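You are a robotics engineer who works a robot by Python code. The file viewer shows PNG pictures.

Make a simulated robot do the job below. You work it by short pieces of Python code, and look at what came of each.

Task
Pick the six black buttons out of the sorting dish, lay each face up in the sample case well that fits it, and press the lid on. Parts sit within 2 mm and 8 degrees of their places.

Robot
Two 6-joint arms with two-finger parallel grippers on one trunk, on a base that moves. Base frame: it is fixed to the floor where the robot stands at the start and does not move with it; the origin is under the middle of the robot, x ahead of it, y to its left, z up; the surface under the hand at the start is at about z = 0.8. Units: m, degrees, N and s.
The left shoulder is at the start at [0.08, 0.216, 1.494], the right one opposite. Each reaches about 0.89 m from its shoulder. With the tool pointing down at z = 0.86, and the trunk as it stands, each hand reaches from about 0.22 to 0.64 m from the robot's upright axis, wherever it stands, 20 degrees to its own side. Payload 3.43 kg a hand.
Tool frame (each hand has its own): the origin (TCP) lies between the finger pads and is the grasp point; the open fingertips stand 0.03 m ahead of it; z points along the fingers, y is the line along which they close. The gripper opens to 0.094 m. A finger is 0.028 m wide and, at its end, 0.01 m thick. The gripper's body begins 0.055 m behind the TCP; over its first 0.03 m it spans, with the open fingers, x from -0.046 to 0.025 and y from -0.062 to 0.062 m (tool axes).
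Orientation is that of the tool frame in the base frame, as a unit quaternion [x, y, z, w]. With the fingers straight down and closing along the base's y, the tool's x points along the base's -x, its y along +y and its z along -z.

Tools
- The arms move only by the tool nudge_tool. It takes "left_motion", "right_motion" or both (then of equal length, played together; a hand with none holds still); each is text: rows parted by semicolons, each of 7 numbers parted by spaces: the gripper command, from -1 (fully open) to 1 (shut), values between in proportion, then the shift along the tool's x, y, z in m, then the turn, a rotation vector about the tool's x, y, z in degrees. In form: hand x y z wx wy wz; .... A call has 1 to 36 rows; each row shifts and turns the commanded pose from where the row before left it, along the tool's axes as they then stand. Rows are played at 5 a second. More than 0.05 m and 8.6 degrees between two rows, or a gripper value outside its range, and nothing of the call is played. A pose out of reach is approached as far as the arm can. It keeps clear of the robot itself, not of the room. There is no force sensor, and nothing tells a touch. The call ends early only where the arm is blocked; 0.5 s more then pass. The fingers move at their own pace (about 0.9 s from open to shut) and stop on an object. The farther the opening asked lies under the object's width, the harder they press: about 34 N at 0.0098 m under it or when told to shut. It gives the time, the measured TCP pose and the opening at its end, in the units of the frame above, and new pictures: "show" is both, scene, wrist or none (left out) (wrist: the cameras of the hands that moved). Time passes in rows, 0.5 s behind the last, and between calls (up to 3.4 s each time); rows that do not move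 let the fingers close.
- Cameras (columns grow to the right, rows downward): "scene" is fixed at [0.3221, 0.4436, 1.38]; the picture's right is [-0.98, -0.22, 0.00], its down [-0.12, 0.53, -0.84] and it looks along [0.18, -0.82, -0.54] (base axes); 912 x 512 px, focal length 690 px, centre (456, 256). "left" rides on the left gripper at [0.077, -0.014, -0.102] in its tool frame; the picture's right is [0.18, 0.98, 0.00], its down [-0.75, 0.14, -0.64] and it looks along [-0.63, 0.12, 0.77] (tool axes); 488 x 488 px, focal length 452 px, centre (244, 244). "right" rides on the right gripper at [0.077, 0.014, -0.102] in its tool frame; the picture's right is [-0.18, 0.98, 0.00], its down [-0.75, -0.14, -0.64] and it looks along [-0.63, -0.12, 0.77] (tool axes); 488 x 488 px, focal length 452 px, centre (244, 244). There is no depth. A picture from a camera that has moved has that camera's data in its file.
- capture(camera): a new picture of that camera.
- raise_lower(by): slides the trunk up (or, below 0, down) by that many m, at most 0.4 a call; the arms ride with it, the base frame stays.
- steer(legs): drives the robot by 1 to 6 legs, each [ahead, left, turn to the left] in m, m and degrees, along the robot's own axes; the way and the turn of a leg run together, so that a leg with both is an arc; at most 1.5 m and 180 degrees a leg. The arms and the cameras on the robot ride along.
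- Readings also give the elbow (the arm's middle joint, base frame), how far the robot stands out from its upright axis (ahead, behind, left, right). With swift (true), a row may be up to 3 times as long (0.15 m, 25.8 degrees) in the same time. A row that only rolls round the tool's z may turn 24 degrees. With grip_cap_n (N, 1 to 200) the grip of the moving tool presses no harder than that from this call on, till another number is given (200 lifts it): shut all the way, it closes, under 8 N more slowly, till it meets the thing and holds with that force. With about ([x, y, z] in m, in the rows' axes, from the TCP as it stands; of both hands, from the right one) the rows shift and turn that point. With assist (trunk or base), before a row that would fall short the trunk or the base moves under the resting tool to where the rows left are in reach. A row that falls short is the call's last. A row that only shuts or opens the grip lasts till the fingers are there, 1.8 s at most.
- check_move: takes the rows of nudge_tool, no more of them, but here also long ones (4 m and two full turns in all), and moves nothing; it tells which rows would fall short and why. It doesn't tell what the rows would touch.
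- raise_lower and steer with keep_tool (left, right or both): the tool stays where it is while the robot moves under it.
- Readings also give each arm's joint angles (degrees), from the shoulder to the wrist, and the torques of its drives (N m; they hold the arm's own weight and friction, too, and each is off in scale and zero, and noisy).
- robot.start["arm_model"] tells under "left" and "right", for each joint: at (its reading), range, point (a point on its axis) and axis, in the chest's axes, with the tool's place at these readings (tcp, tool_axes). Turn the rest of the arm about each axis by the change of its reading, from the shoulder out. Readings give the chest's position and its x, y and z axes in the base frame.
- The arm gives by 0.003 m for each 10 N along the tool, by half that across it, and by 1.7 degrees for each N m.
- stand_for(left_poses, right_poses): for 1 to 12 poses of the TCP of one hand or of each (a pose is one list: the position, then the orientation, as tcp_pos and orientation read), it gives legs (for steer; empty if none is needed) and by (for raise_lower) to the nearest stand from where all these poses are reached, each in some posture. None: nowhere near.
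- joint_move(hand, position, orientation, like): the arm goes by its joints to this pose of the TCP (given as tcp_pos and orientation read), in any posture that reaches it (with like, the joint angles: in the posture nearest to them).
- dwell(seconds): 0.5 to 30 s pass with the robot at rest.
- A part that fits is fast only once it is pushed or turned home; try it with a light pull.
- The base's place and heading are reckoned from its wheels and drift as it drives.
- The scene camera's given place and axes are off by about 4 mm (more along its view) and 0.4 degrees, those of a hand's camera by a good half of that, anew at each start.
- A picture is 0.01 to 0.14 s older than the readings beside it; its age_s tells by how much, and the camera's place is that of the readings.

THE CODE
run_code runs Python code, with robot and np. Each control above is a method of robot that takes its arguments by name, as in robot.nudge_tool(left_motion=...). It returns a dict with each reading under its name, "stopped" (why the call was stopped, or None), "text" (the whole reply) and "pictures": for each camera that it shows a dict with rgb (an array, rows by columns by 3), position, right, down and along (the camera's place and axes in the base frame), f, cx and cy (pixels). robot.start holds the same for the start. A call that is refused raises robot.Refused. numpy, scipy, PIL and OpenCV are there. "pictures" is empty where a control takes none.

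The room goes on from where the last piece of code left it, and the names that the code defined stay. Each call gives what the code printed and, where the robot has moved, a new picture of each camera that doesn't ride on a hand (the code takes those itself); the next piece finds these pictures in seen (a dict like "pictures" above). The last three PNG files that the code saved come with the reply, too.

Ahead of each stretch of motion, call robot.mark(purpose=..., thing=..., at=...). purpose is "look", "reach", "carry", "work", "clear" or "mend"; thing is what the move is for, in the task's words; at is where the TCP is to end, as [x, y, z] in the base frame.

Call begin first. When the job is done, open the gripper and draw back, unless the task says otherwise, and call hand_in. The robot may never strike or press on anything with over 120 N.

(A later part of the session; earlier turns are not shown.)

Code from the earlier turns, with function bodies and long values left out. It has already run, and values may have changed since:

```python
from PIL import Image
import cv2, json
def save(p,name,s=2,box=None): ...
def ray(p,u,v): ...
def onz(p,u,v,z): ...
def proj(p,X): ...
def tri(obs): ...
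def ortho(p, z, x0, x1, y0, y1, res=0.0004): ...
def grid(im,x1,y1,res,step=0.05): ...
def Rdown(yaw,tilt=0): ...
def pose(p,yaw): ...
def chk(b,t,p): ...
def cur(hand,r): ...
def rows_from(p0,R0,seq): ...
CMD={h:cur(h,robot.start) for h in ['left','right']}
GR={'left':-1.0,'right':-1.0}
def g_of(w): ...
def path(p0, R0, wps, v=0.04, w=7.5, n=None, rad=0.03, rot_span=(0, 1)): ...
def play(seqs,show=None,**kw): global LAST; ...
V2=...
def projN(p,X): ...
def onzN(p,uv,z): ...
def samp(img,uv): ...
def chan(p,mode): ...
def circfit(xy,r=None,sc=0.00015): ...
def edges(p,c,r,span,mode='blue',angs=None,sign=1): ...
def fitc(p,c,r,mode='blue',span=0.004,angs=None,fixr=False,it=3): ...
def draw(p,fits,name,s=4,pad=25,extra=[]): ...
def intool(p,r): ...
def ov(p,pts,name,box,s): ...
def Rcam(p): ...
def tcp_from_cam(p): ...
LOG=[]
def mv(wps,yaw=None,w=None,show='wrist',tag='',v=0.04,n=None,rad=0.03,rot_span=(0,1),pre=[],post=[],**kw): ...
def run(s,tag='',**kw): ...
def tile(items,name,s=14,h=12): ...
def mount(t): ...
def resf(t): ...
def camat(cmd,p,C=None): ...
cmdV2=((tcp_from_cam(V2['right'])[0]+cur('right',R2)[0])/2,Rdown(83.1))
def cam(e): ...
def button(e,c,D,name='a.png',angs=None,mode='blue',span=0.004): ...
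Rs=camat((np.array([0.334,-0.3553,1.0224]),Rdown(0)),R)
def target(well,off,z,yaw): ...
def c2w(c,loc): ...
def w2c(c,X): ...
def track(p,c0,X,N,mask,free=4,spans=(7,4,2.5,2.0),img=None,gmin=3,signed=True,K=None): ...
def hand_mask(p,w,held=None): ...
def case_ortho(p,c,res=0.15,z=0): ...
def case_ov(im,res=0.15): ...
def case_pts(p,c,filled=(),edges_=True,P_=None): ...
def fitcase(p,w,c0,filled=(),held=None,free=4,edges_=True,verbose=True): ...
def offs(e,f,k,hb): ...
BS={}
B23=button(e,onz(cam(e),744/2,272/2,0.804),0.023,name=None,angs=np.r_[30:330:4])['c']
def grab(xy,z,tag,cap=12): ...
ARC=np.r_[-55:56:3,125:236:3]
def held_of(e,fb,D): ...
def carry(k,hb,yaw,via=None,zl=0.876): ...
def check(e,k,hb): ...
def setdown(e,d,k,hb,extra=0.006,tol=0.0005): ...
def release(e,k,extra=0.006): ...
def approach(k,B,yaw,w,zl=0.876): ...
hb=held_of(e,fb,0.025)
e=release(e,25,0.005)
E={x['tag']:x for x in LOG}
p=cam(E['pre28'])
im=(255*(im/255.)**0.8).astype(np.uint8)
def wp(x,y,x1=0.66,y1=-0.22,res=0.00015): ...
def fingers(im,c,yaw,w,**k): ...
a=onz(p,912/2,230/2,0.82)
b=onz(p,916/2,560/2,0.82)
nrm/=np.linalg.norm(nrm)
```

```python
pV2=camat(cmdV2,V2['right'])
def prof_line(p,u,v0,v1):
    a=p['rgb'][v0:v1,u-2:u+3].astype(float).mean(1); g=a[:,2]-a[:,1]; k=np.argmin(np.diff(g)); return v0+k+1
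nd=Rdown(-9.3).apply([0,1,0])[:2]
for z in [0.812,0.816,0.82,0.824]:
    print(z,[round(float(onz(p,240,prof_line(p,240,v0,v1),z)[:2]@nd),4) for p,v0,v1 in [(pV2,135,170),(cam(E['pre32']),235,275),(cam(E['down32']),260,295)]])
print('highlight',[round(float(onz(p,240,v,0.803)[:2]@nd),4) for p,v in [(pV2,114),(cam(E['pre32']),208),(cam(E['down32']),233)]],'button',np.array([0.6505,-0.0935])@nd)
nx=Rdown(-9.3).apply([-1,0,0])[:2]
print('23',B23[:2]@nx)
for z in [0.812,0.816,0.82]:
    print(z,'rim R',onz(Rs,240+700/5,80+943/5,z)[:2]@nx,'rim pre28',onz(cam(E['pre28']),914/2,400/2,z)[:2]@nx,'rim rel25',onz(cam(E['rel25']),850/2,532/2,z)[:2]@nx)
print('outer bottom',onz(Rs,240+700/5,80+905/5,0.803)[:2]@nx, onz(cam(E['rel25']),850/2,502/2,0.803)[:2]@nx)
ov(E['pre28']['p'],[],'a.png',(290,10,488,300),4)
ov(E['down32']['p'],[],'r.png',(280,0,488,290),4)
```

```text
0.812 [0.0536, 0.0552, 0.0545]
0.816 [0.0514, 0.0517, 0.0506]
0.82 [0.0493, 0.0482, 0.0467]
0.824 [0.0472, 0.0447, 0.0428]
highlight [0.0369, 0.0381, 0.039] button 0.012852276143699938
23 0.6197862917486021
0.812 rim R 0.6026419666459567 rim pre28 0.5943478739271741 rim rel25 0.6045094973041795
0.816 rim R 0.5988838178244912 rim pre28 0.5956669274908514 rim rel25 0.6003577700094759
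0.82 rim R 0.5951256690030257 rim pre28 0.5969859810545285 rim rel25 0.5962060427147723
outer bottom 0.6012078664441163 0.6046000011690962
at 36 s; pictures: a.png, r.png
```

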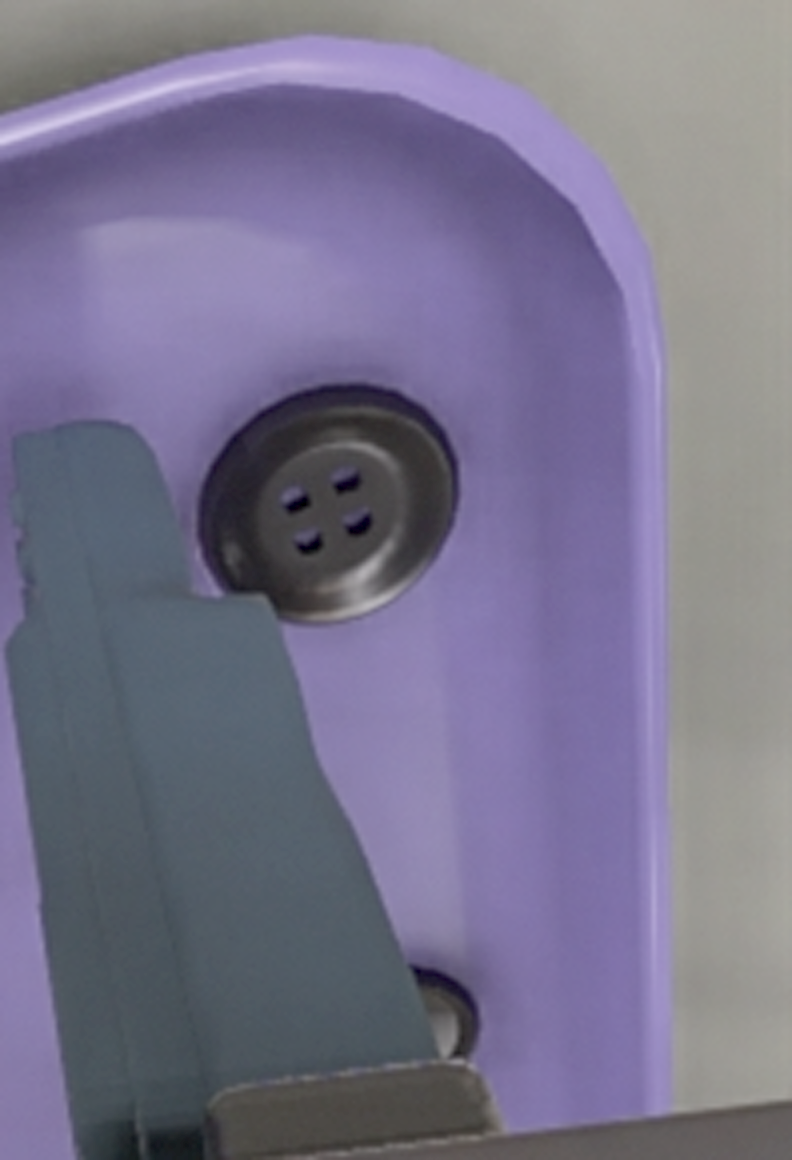

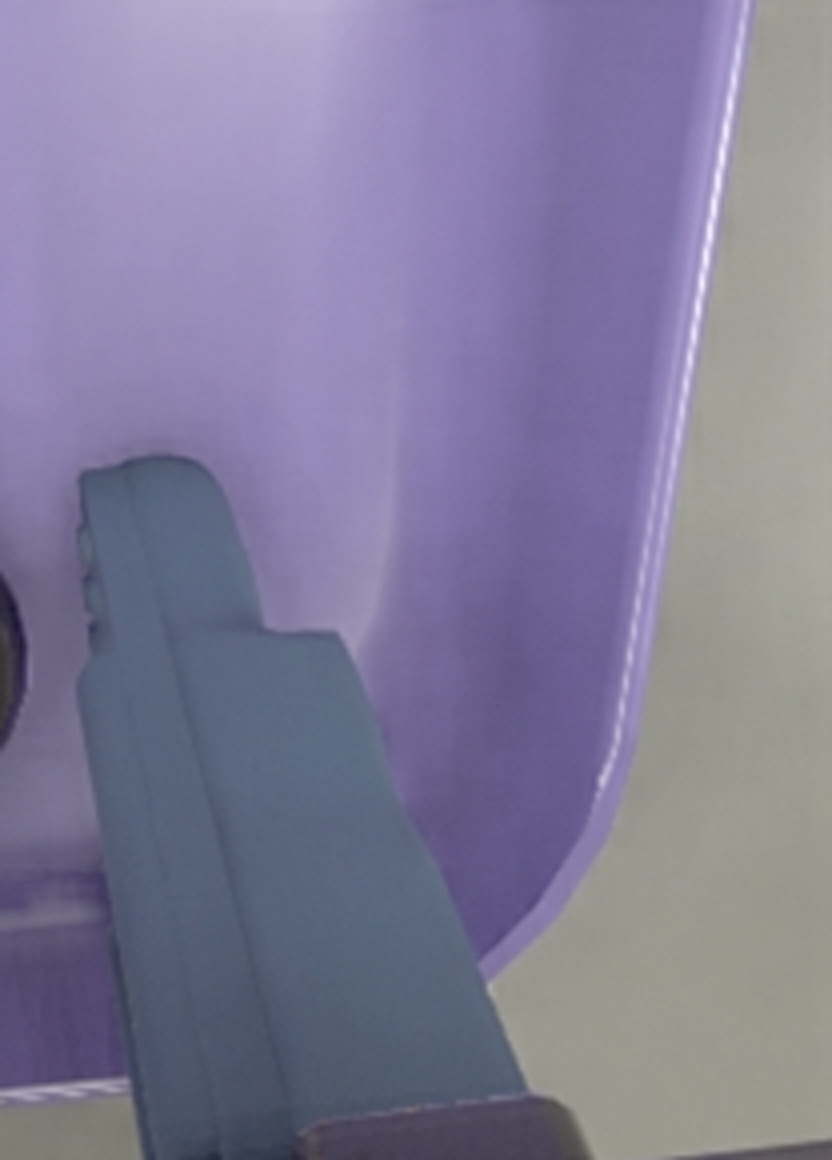

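```python
def approach(k,B,yaw,w,off=0.0,zl=0.876):
    T=target(B,(off,0),0.849,yaw)
    robot.mark(purpose='reach',thing='black button (%d mm)'%k,at=[float(T[0]),float(T[1]),0.8333])
    t,Q=CMD['right']
    s=path(t,Q,[[t[0],t[1],zl],[T[0],T[1],zl],(T,Rdown(yaw))],v=0.033,w=8.3,rad=0.02,rot_span=(0.1,0.9))
    s=[(p,q,GR['right'] if i<2 else g_of(w)) for i,(p,q) in enumerate(s)]
    c=robot.check_move(right_motion=rows_from(*CMD['right'],s))['text']
    if 'every row' not in c: print(c); return None,None
    e=run(s,'pre%d'%k); f=button(e,[B[0],B[1],0.8036],k/1000); save(e['p'],'r.png',2); return e,f
e,f=approach(23,B23,-9.3,0.030,off=7,zl=0.873)
```

```text
right n 6 stopped None pos [ 0.585  -0.3048  0.848 ] err mm [-0.2744 -0.3217 -1.    ] rot err [ 0.22 -0.13 -0.22] w 0.03 t 38.0
 cam tcp [ 0.5864 -0.3043  0.849 ] vs cmd mm [ 1.1289  0.1473 -0.0475] [ 0.14 -0.01 -0.18] tq [0.24, 9.07, 0.19, 7.39, -0.01, 0.08, -0.02]
 button at [ 0.5788 -0.3042  0.8036] D 22.63 mad 0.08 in tool mm [ 6.4334 -0.7582 45.4   ]
at 38 s; pictures: scene, a.png, r.png
```

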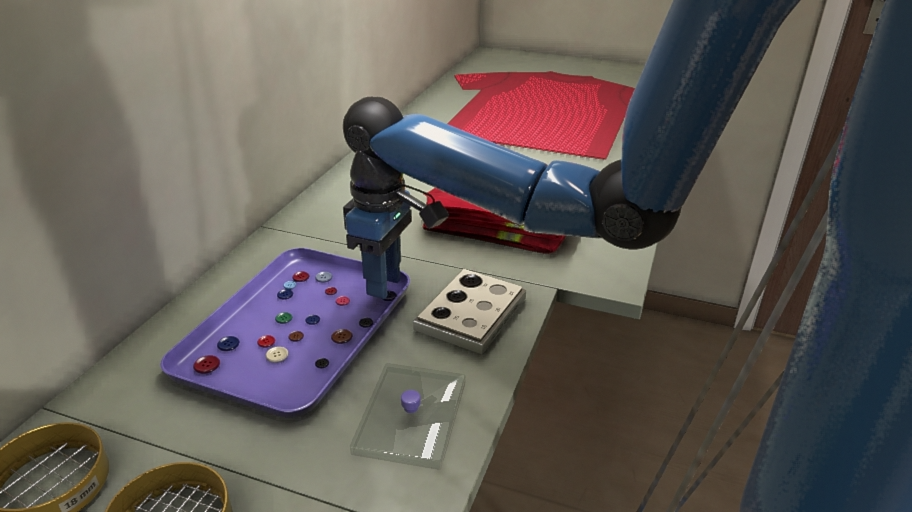

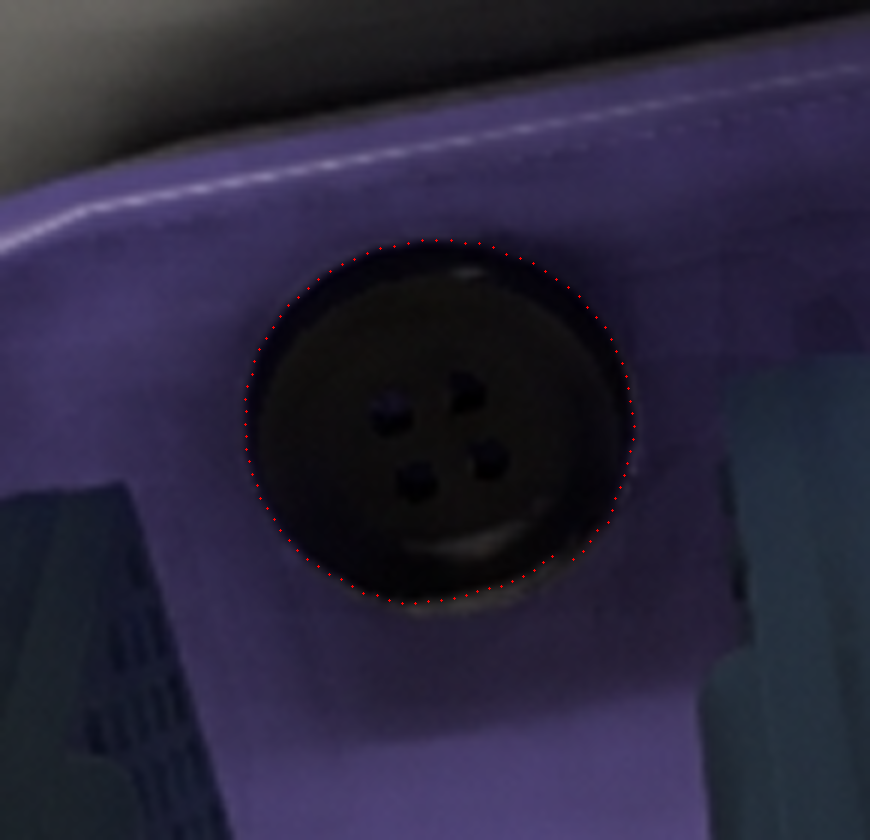

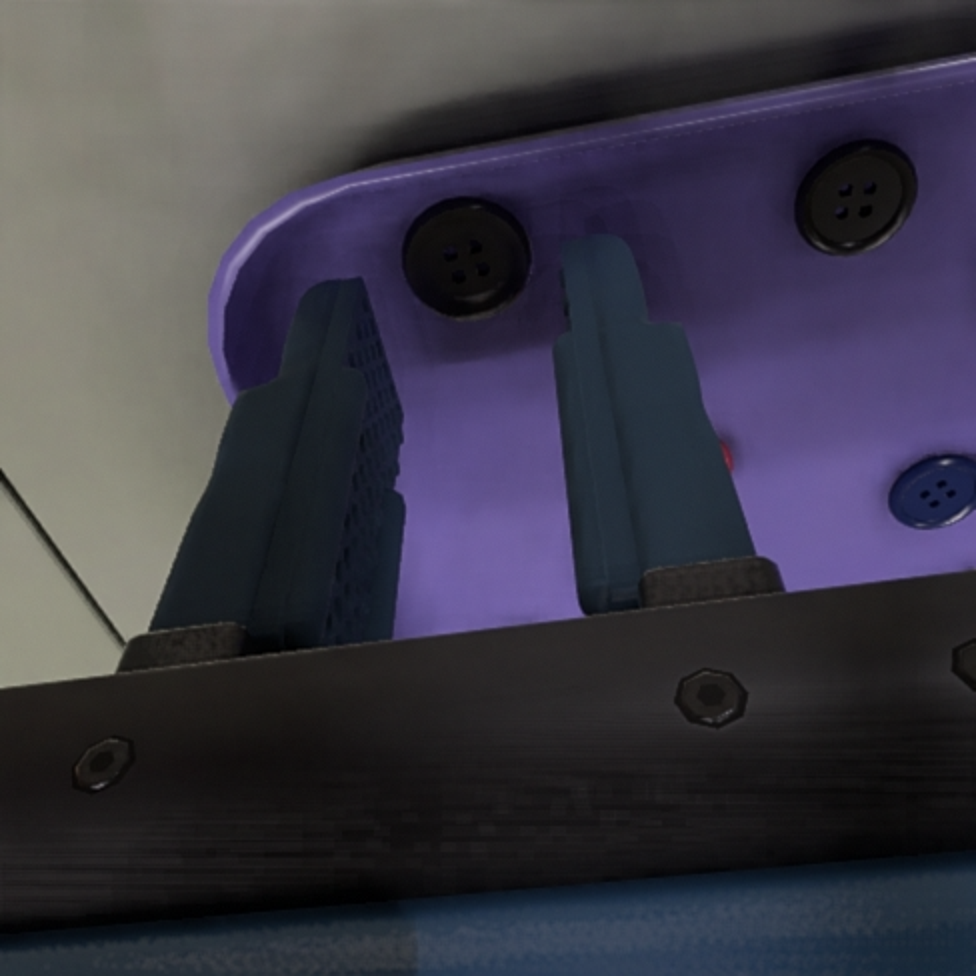

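```python
f=button(e,f['c'],0.023,name=None,mode='br')
B20=button(e,onz(cam(e),856/2,197/2,0.8036),0.020,name=None,mode='br')['c']
ov(e['p'],[],'s.png',(388,58,468,138),10)
e=grab(target(f['c'],(7,0),0,-9.3),0.8332,'grip23')
fb=button(e,e['cmd'][0]+e['cmd'][1].apply([0.007,0,0.0297]),0.023,angs=ARC,span=0.002,mode='br')
ov(e['p'],[],'r.png',(170,80,310,210),7)
```

```text
button at [ 0.5791 -0.3042  0.8036] D 23.01 mad 0.14 in tool mm [ 6.1127 -0.7011 45.4   ]
 button at [ 0.5905 -0.2397  0.8036] D 19.88 mad 0.11 in tool mm [ 5.2953 64.7986 45.4   ]
right n 6 stopped None pos [ 0.586  -0.3058  0.834 ] err mm [-0.0368 -0.4865  0.8   ] rot err [ 0.    0.   -0.22] w 0.022 t 40.3
 cam tcp [ 0.5865 -0.3049  0.8332] vs cmd mm [ 0.482   0.4287 -0.0155] [-0.02  0.02 -0.23] tq [0.27, 8.68, 0.04, 5.91, 0.04, 0.2, -0.07]
 button at [ 0.5791 -0.3043  0.8035] D 23.16 mad 0.09 in tool mm [ 7.0167 -0.0739 29.7   ]
at 40 s; pictures: scene, s.png, a.png, r.png
```

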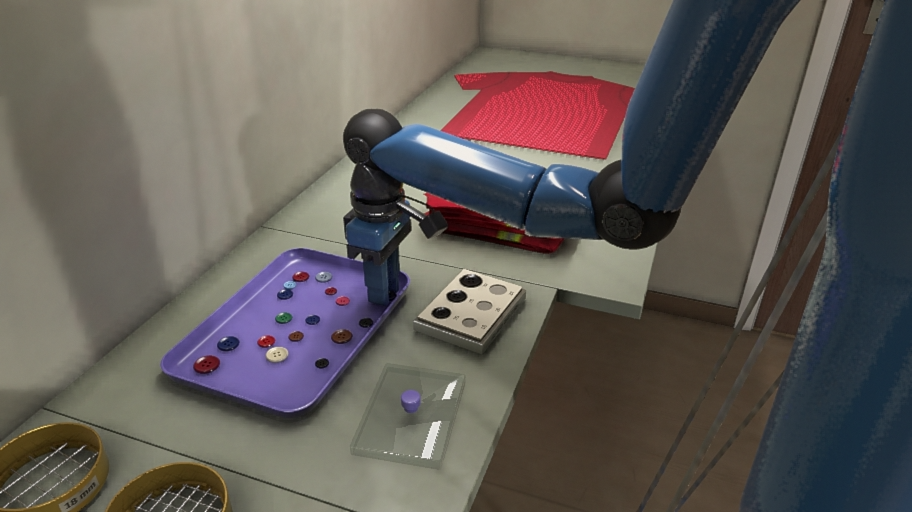

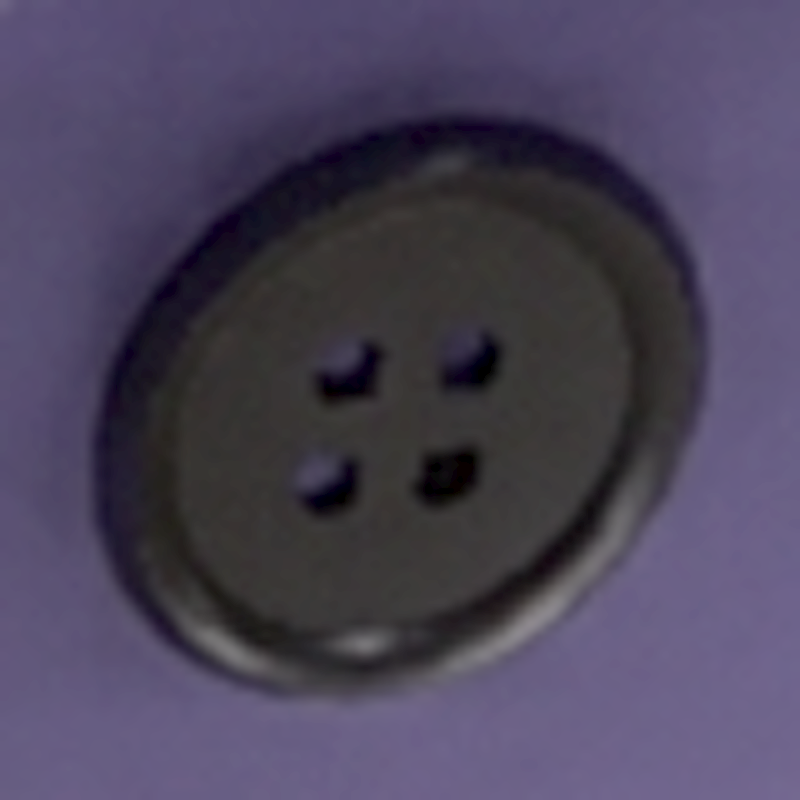

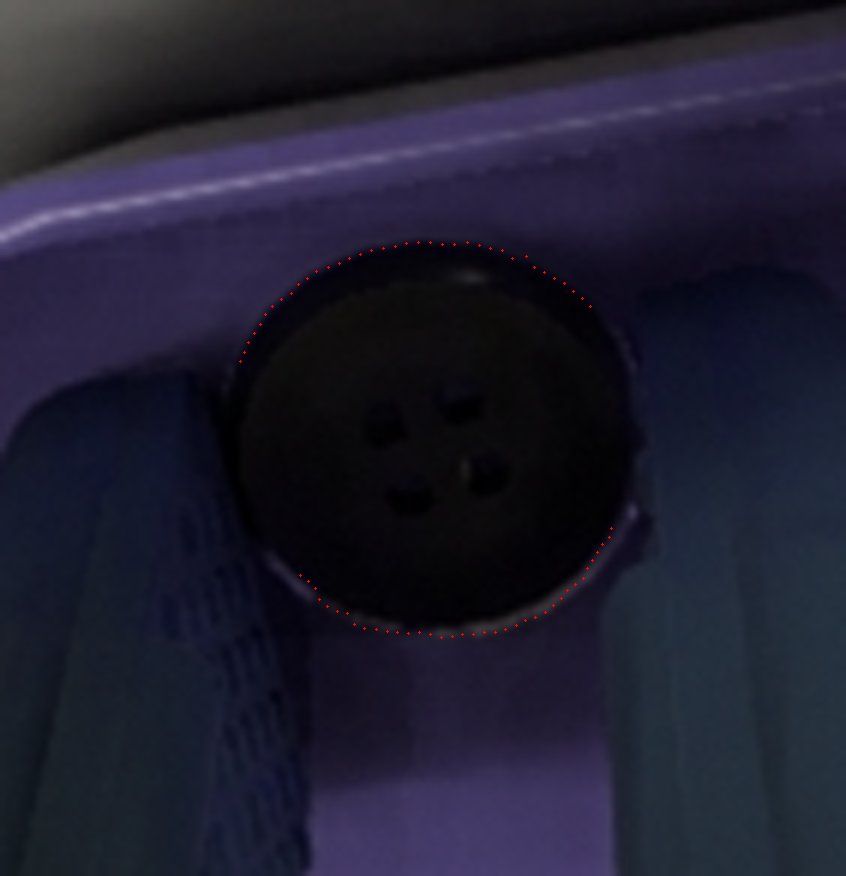

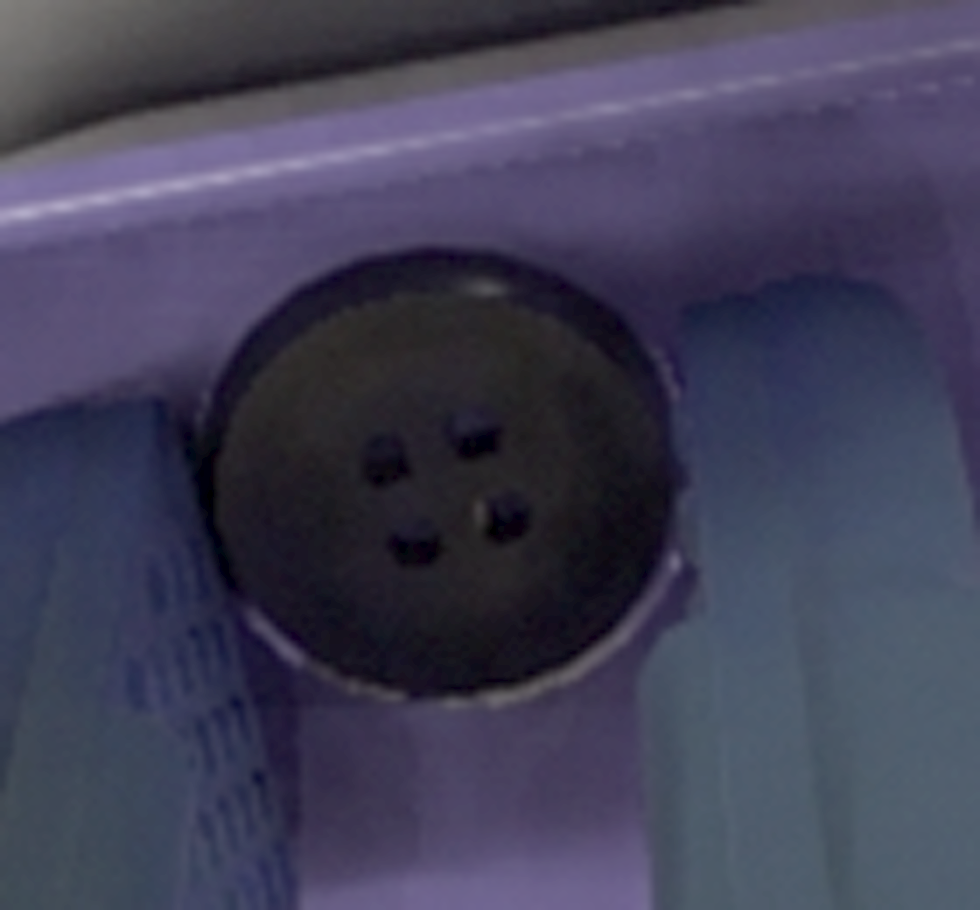

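```python
CASE=np.array([0.4608,-0.2954,0.8215,-16.15,0,0])
hb=held_of(e,fb,0.023); hb[0][0]+=0.0002
e,d=carry(23,hb,-16.2,zl=0.874)
save(e['p'],'s.png',2)
```

```text
right n 9 stopped None pos [ 0.4362 -0.3317  0.8535] err mm [ 0.3029  0.1438 -1.7   ] rot err [ 0.02  0.11 -0.13] w 0.0219 t 42.3
 cam tcp [ 0.4378 -0.3303  0.8544] vs cmd mm [ 1.9143  1.5591 -0.7522] [ 0.02  0.03 -0.09] tq [0.51, 2.88, 0.25, 6.82, -0.06, 0.08, -0.09]
 case [  0.4607  -0.2957   0.8222 -16.0321   0.       0.    ] mad 0.27 [0.03 0.03 0.06 0.03] {-2: (9, -0.19), -1: (47, -0.03), 1: (32, 0.02), 18: (14, 0.4), 20: (57, 0.6), 23: (20, 0.46)}
 well - button mm [ 0.01 -0.33 -3.28]  TCP above plate mm 32.98
at 42 s; pictures: scene, r.png, a.png, s.png
```

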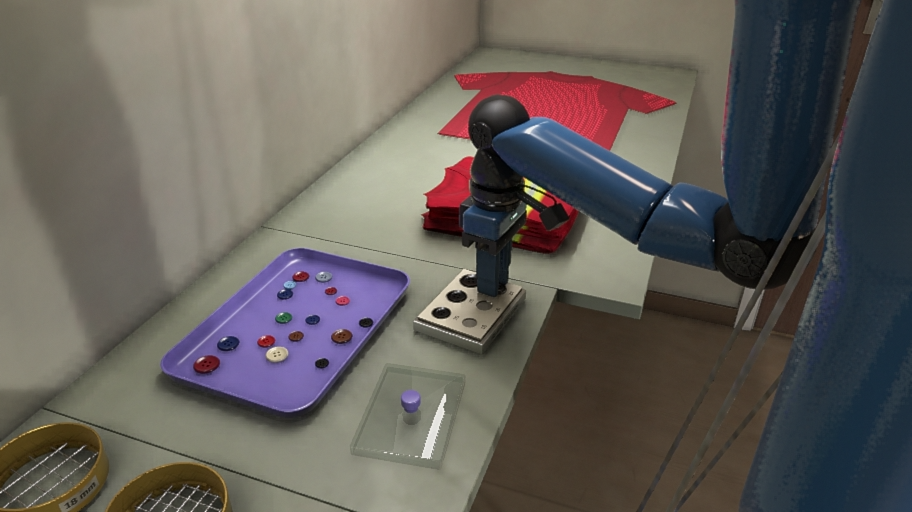

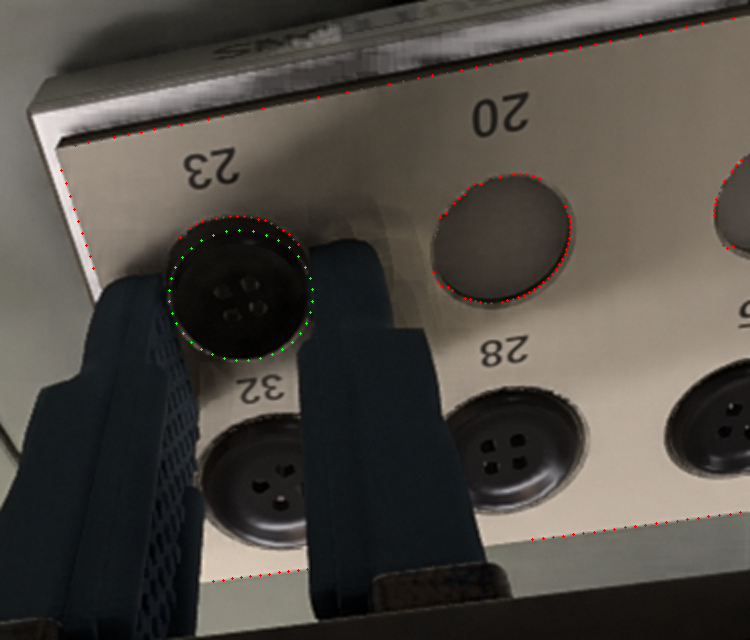

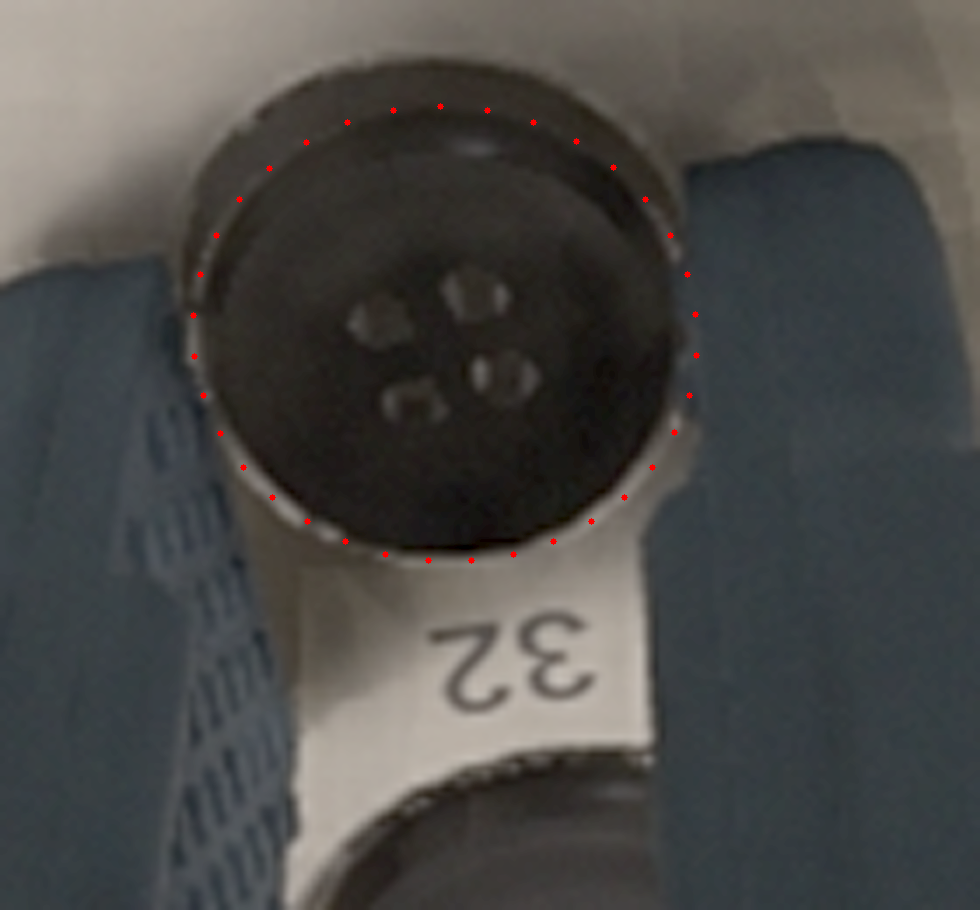

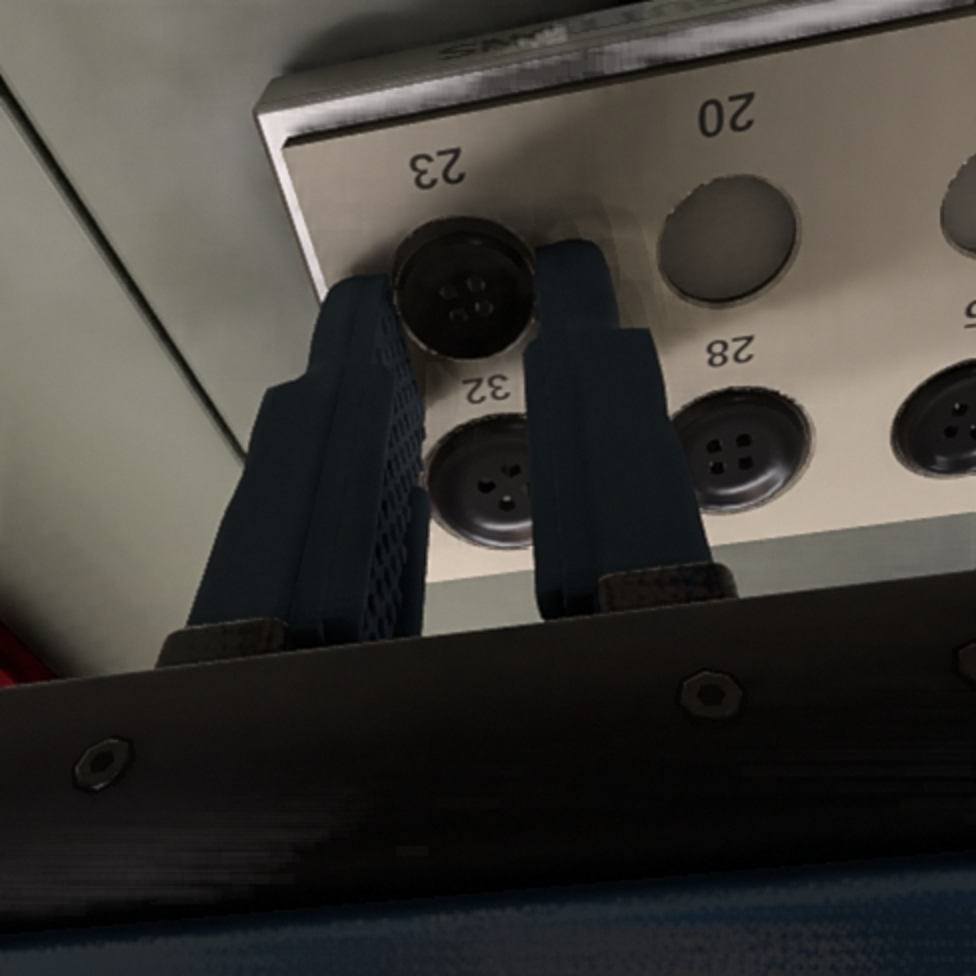

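```python
e['case'][2]-=0.0003
e,d=setdown(e,d+[0.0002,0,0],23,hb,extra=0.006,tol=0.00055); ov(e['p'],[],'a.png',(170,80,310,210),7)
```

```text
right n 2 stopped None pos [ 0.436  -0.3324  0.8538] err mm [-0.109  -0.2304  0.08  ] rot err [ 0.02  0.11 -0.13] w 0.0219 t 42.9
 cam tcp [ 0.4369 -0.3307  0.8529] vs cmd mm [ 0.7475  1.4298 -0.7907] [-0.02  0.07 -0.07] tq [0.64, 2.98, 0.19, 7.44, 0.04, 0.01, -0.05]
 case [  0.4613  -0.2959   0.8218 -16.0402   0.       0.    ] mad 0.20 [0.03 0.03 0.06 0.03] {-2: (9, 0.07), -1: (47, -0.08), 1: (32, 0.09), 18: (13, 0.32), 20: (56, 0.66), 23: (13, -0.02)}
 well - button mm [ 0.4  -0.27 -2.19]  TCP above plate mm 31.89
right n 2 stopped None pos [ 0.4359 -0.3324  0.8538] err mm [-0.209  -0.2304  0.08  ] rot err [ 0.02  0.11 -0.13] w 0.0288 t 43.9
 cam tcp [ 0.4369 -0.3307  0.8529] vs cmd mm [ 0.7687  1.4378 -0.779 ] [-0.02  0.06 -0.07] tq [0.36, 3.32, 0.1, 6.9, 0.08, 0.03, -0.06]
at 44 s; pictures: scene, r.png, s.png, a.png
```

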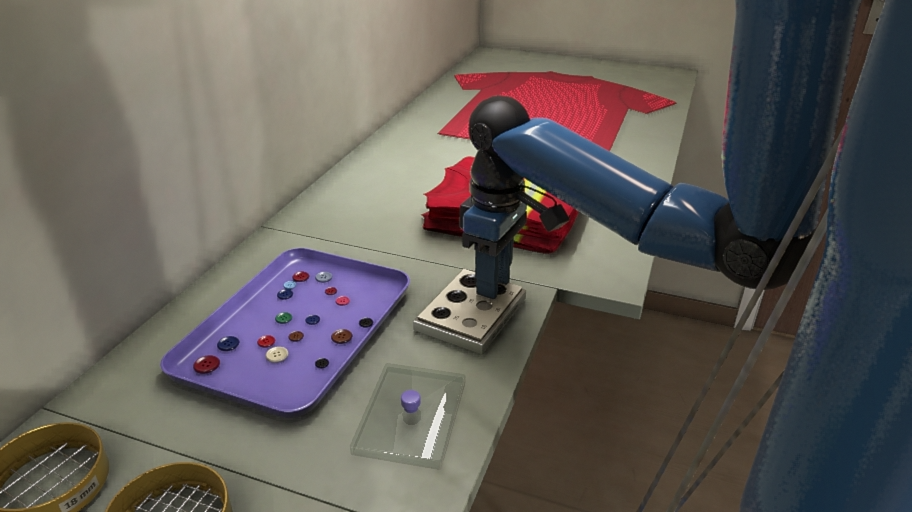

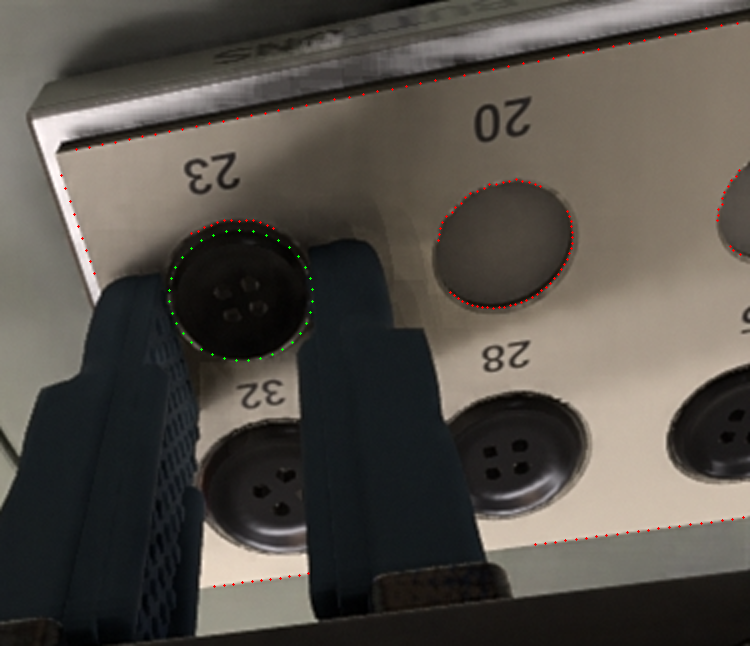

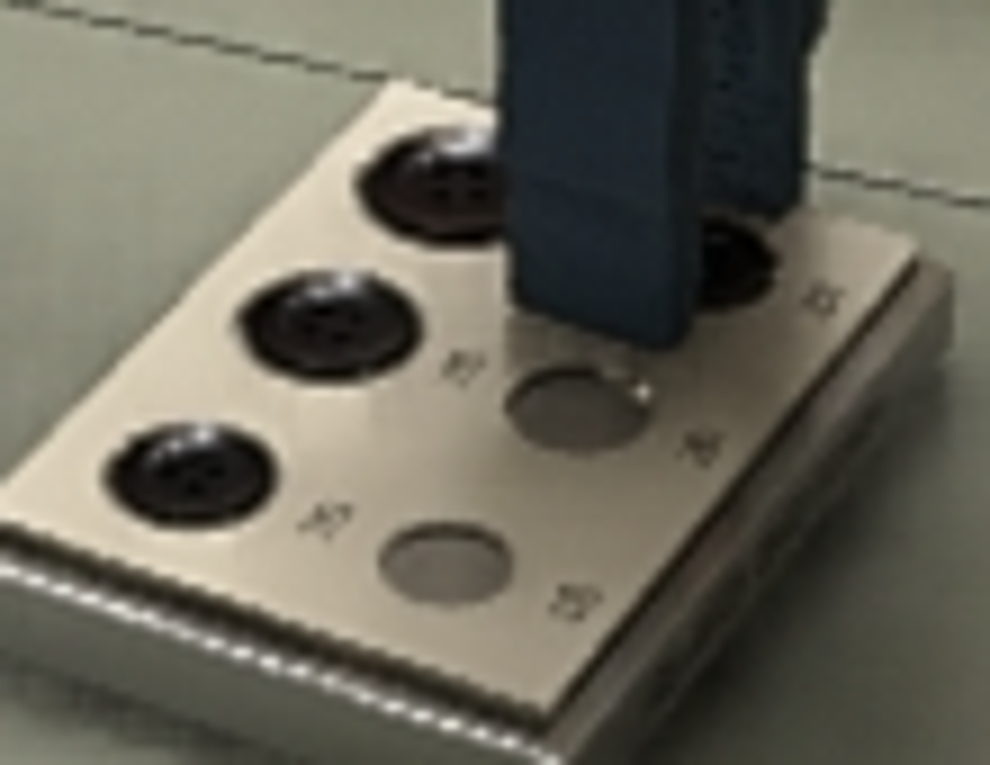

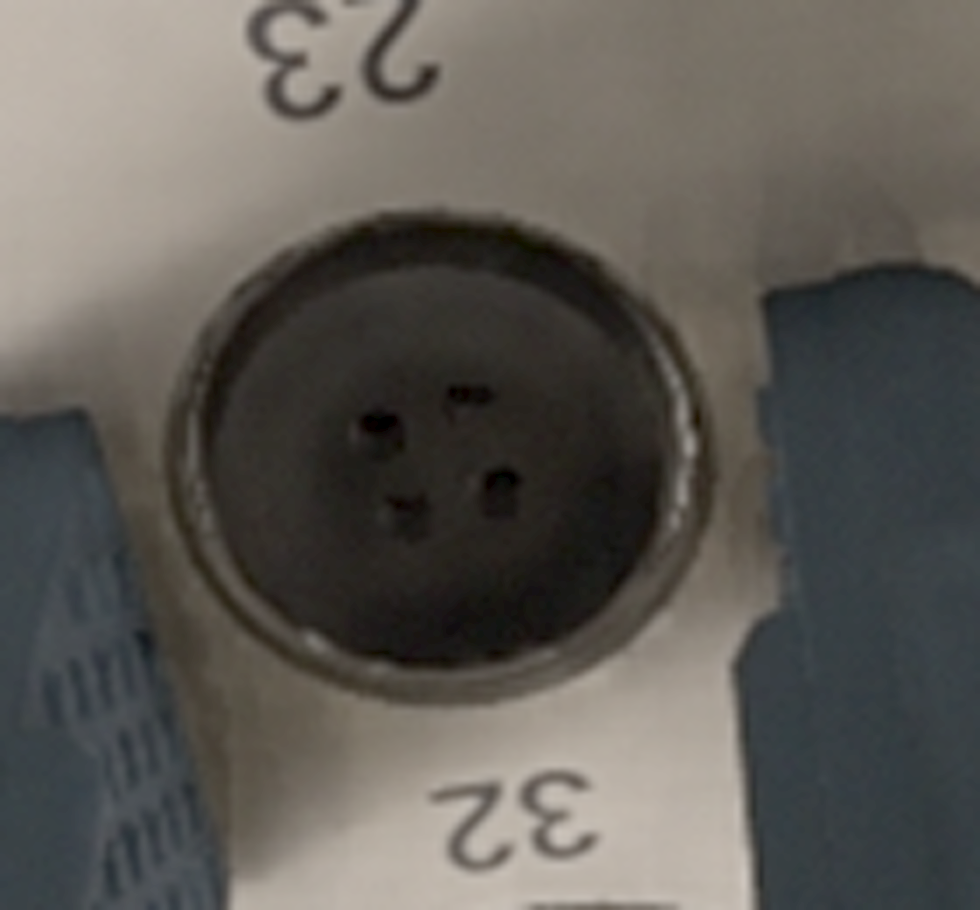

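```python
sc=e['s']
f20=fitc(sc,BS[20]+[0.0075,-0.003,0],0.010); fbr=fitc(sc,[0.618,-0.208,0.804],0.014); f18=fitc(sc,BS[18]+[0.0075,-0.003,0],0.009)
rel=fbr['c']-f20['c']; print('brown rel',rel,fbr['r'],'in tool',Rdown(-16.2).inv().apply(rel)*1000)
B18=f18['c']-f20['c']+B20; print(B18)
e,f=approach(20,B20+[-0.0002,-0.0006,0],-16.2,0.0255,off=7.5,zl=0.873)
f=button(e,f['c'],0.020,mode='br')
```

```text
brown rel [0.0219 0.0345 0.    ] 0.013969872097337417 in tool [-11.425   39.1972   0.    ]
[ 0.618  -0.1504  0.8036]
right n 9 stopped None pos [ 0.5992 -0.2419  0.8477] err mm [ 1.6773  0.4681 -1.3   ] rot err [-0.1   0.13 -0.13] w 0.026 t 46.1
 cam tcp [ 0.5986 -0.241   0.8496] vs cmd mm [1.0375 1.3774 0.6212] [-0.22  0.09 -0.16] tq [0.84, 9.22, -0.04, 7.3, 0.07, 0.06, -0.16]
 button at [ 0.5904 -0.241   0.8036] D 19.62 mad 0.07 in tool mm [ 7.1746 -0.671  45.4   ]
 button at [ 0.5906 -0.241   0.8036] D 19.86 mad 0.14 in tool mm [ 6.9884 -0.6267 45.4   ]
at 46 s; pictures: scene, r.png, a.png
```

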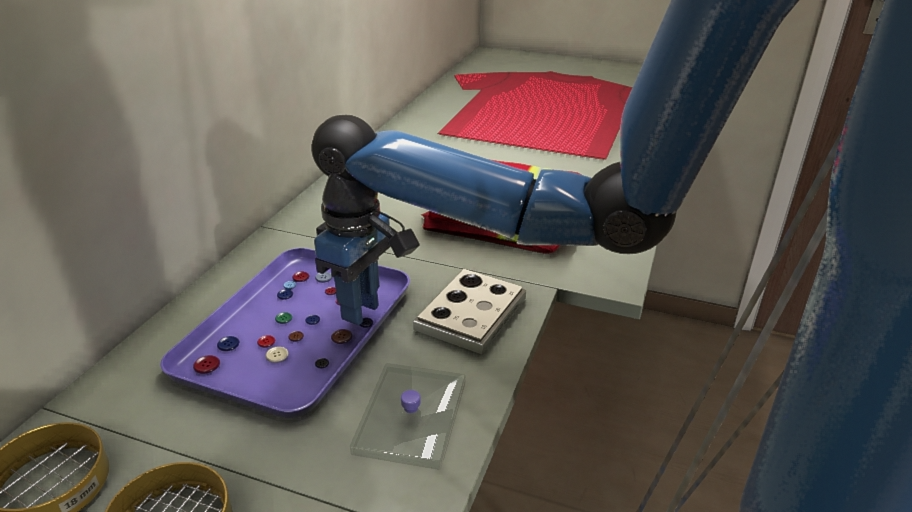

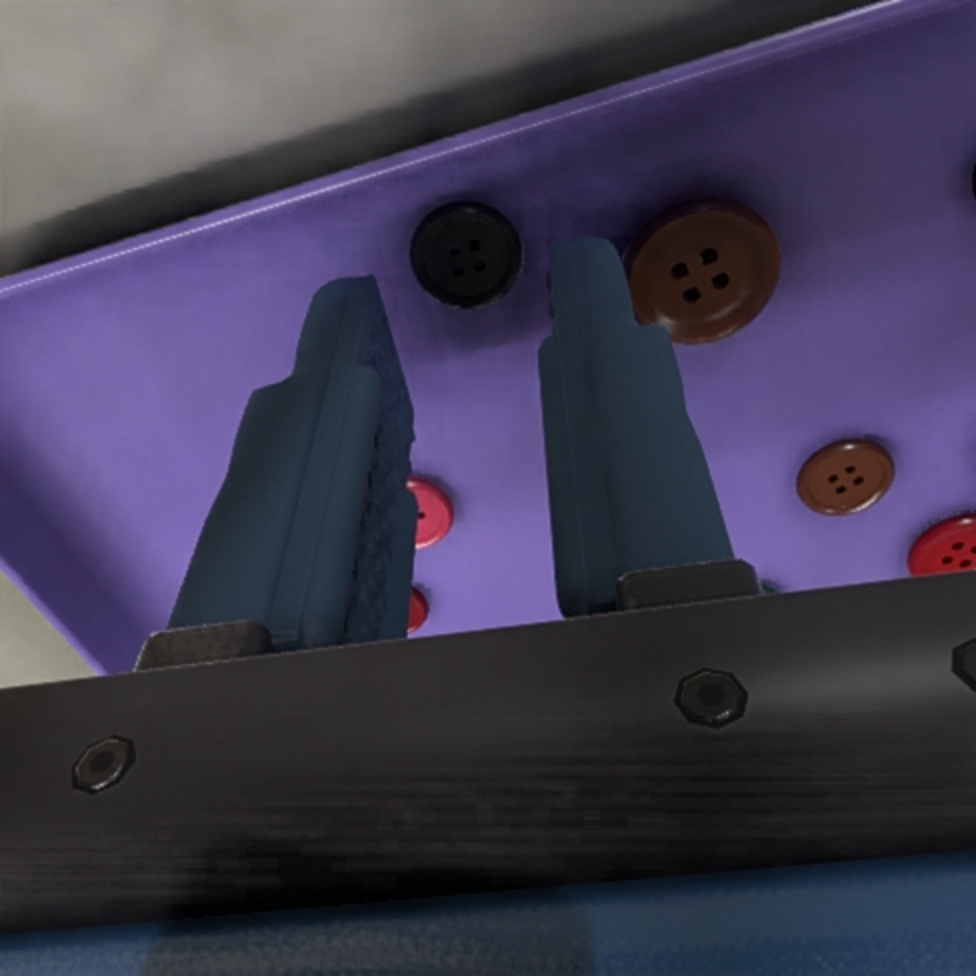

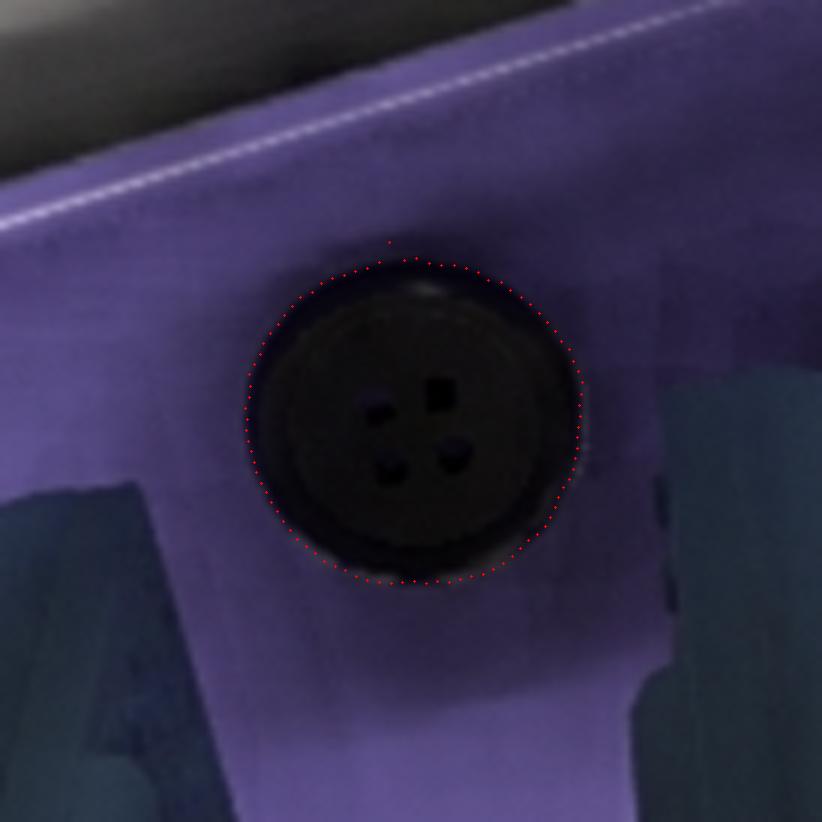

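```python
e=grab(target(f['c'],(7.5,0.7),0,-16.2),0.8331,'grip20')
fb=button(e,e['cmd'][0]+e['cmd'][1].apply([0.0075,0,0.0299]),0.020,angs=ARC,span=0.002,mode='br')
ov(e['p'],[],'r.png',(150,70,410,210),5)
```

```text
right n 6 stopped None pos [ 0.5981 -0.2433  0.8349] err mm [0.4561 0.4849 1.8   ] rot err [-0.02 -0.11 -0.01] w 0.0188 t 48.2
 cam tcp [ 0.5973 -0.2436  0.8344] vs cmd mm [-0.3041  0.1614  1.2807] [-0.05  0.04 -0.01] tq [0.25, 9.38, 0.21, 6.95, -0.04, 0.02, -0.05]
 button at [ 0.5907 -0.2418  0.8032] D 19.98 mad 0.15 in tool mm [ 7.1754 -0.0321 29.9   ]
at 48 s; pictures: scene, a.png, r.png
```

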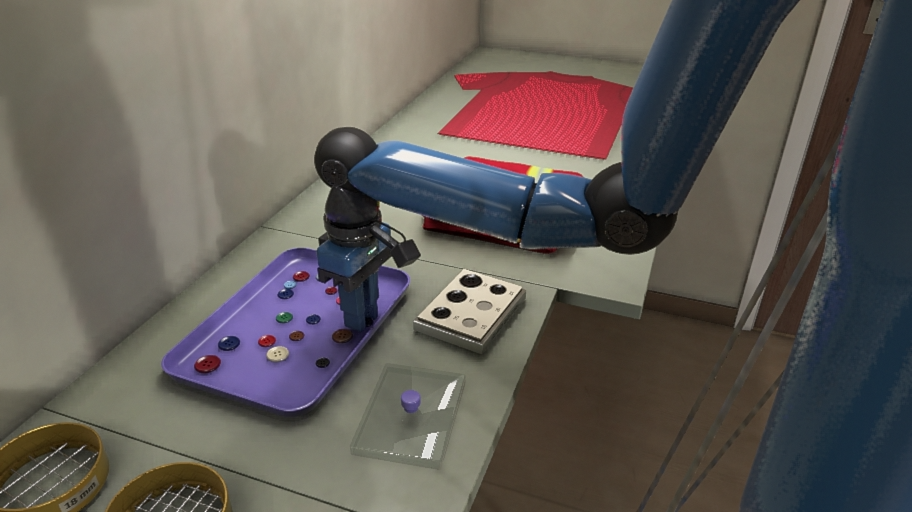

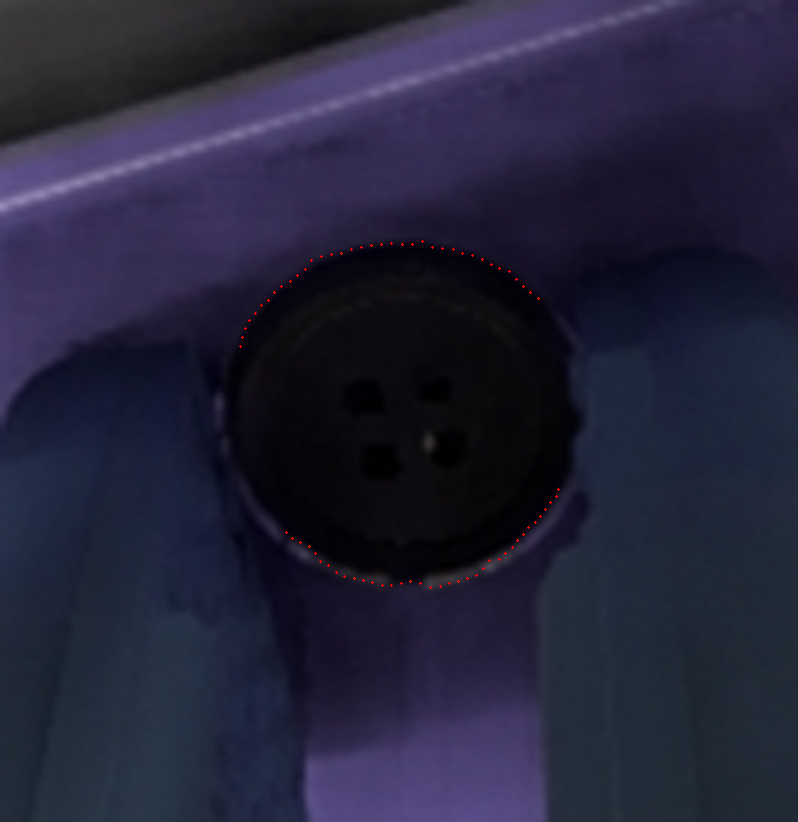

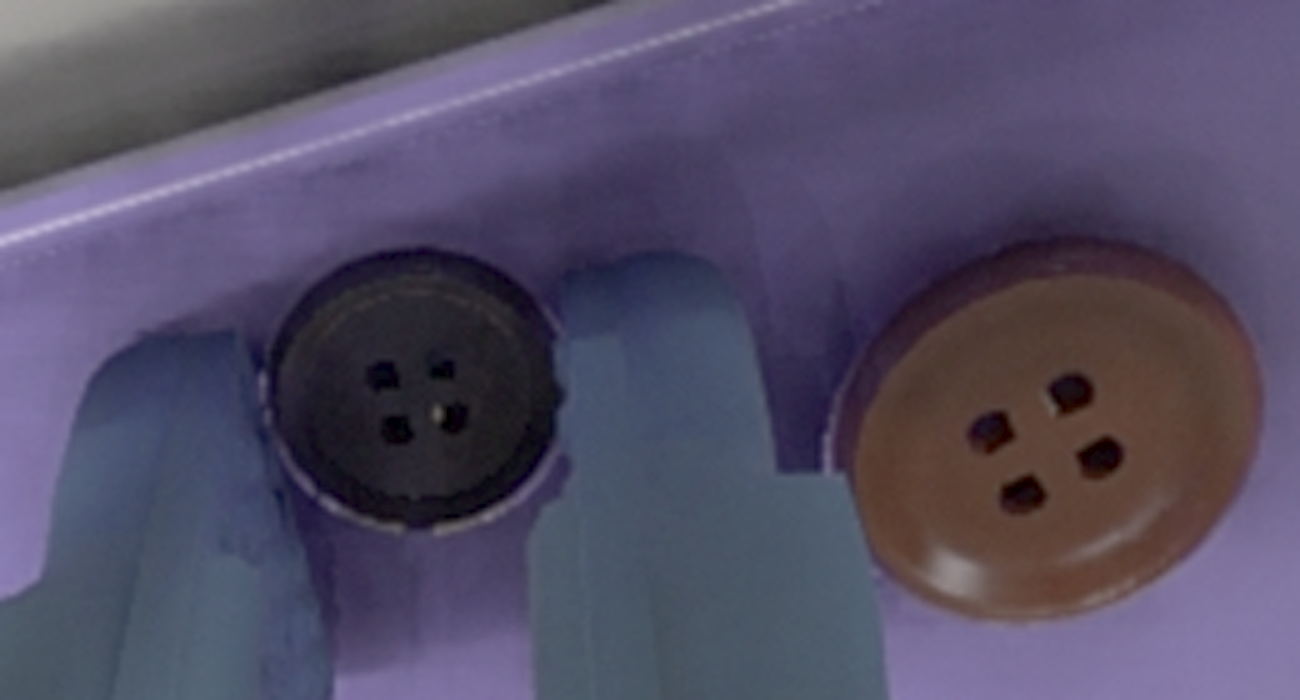

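```python
hb=held_of(e,fb,0.020); hb[0][0]+=0.0002
e,d=carry(20,hb,-16.2,zl=0.874)
```

```text
right n 9 stopped None pos [ 0.4486 -0.2904  0.8551] err mm [ 0.8798  1.1856 -0.1   ] rot err [-0.11  0.02 -0.01] w 0.0188 t 50.3
 cam tcp [ 0.449  -0.29    0.8547] vs cmd mm [ 1.3079  1.558  -0.4539] [-0.1  -0.07 -0.03] tq [0.9, 3.45, 0.16, 6.83, -0.06, 0.07, -0.09]
 case [  0.4508  -0.2975   0.8208 -29.2768   0.       0.    ] mad 0.45 [0.09 0.03 0.13 0.09] {-2: (5, -0.29), -1: (13, 0.4), 1: (5, 1.64), 2: (14, -0.01), 18: (59, 0.35), 20: (4, -0.99)}
 well - button mm [-8.18  2.29 -4.48]  TCP above plate mm 34.38
at 50 s; pictures: scene, r.png, a.png
```

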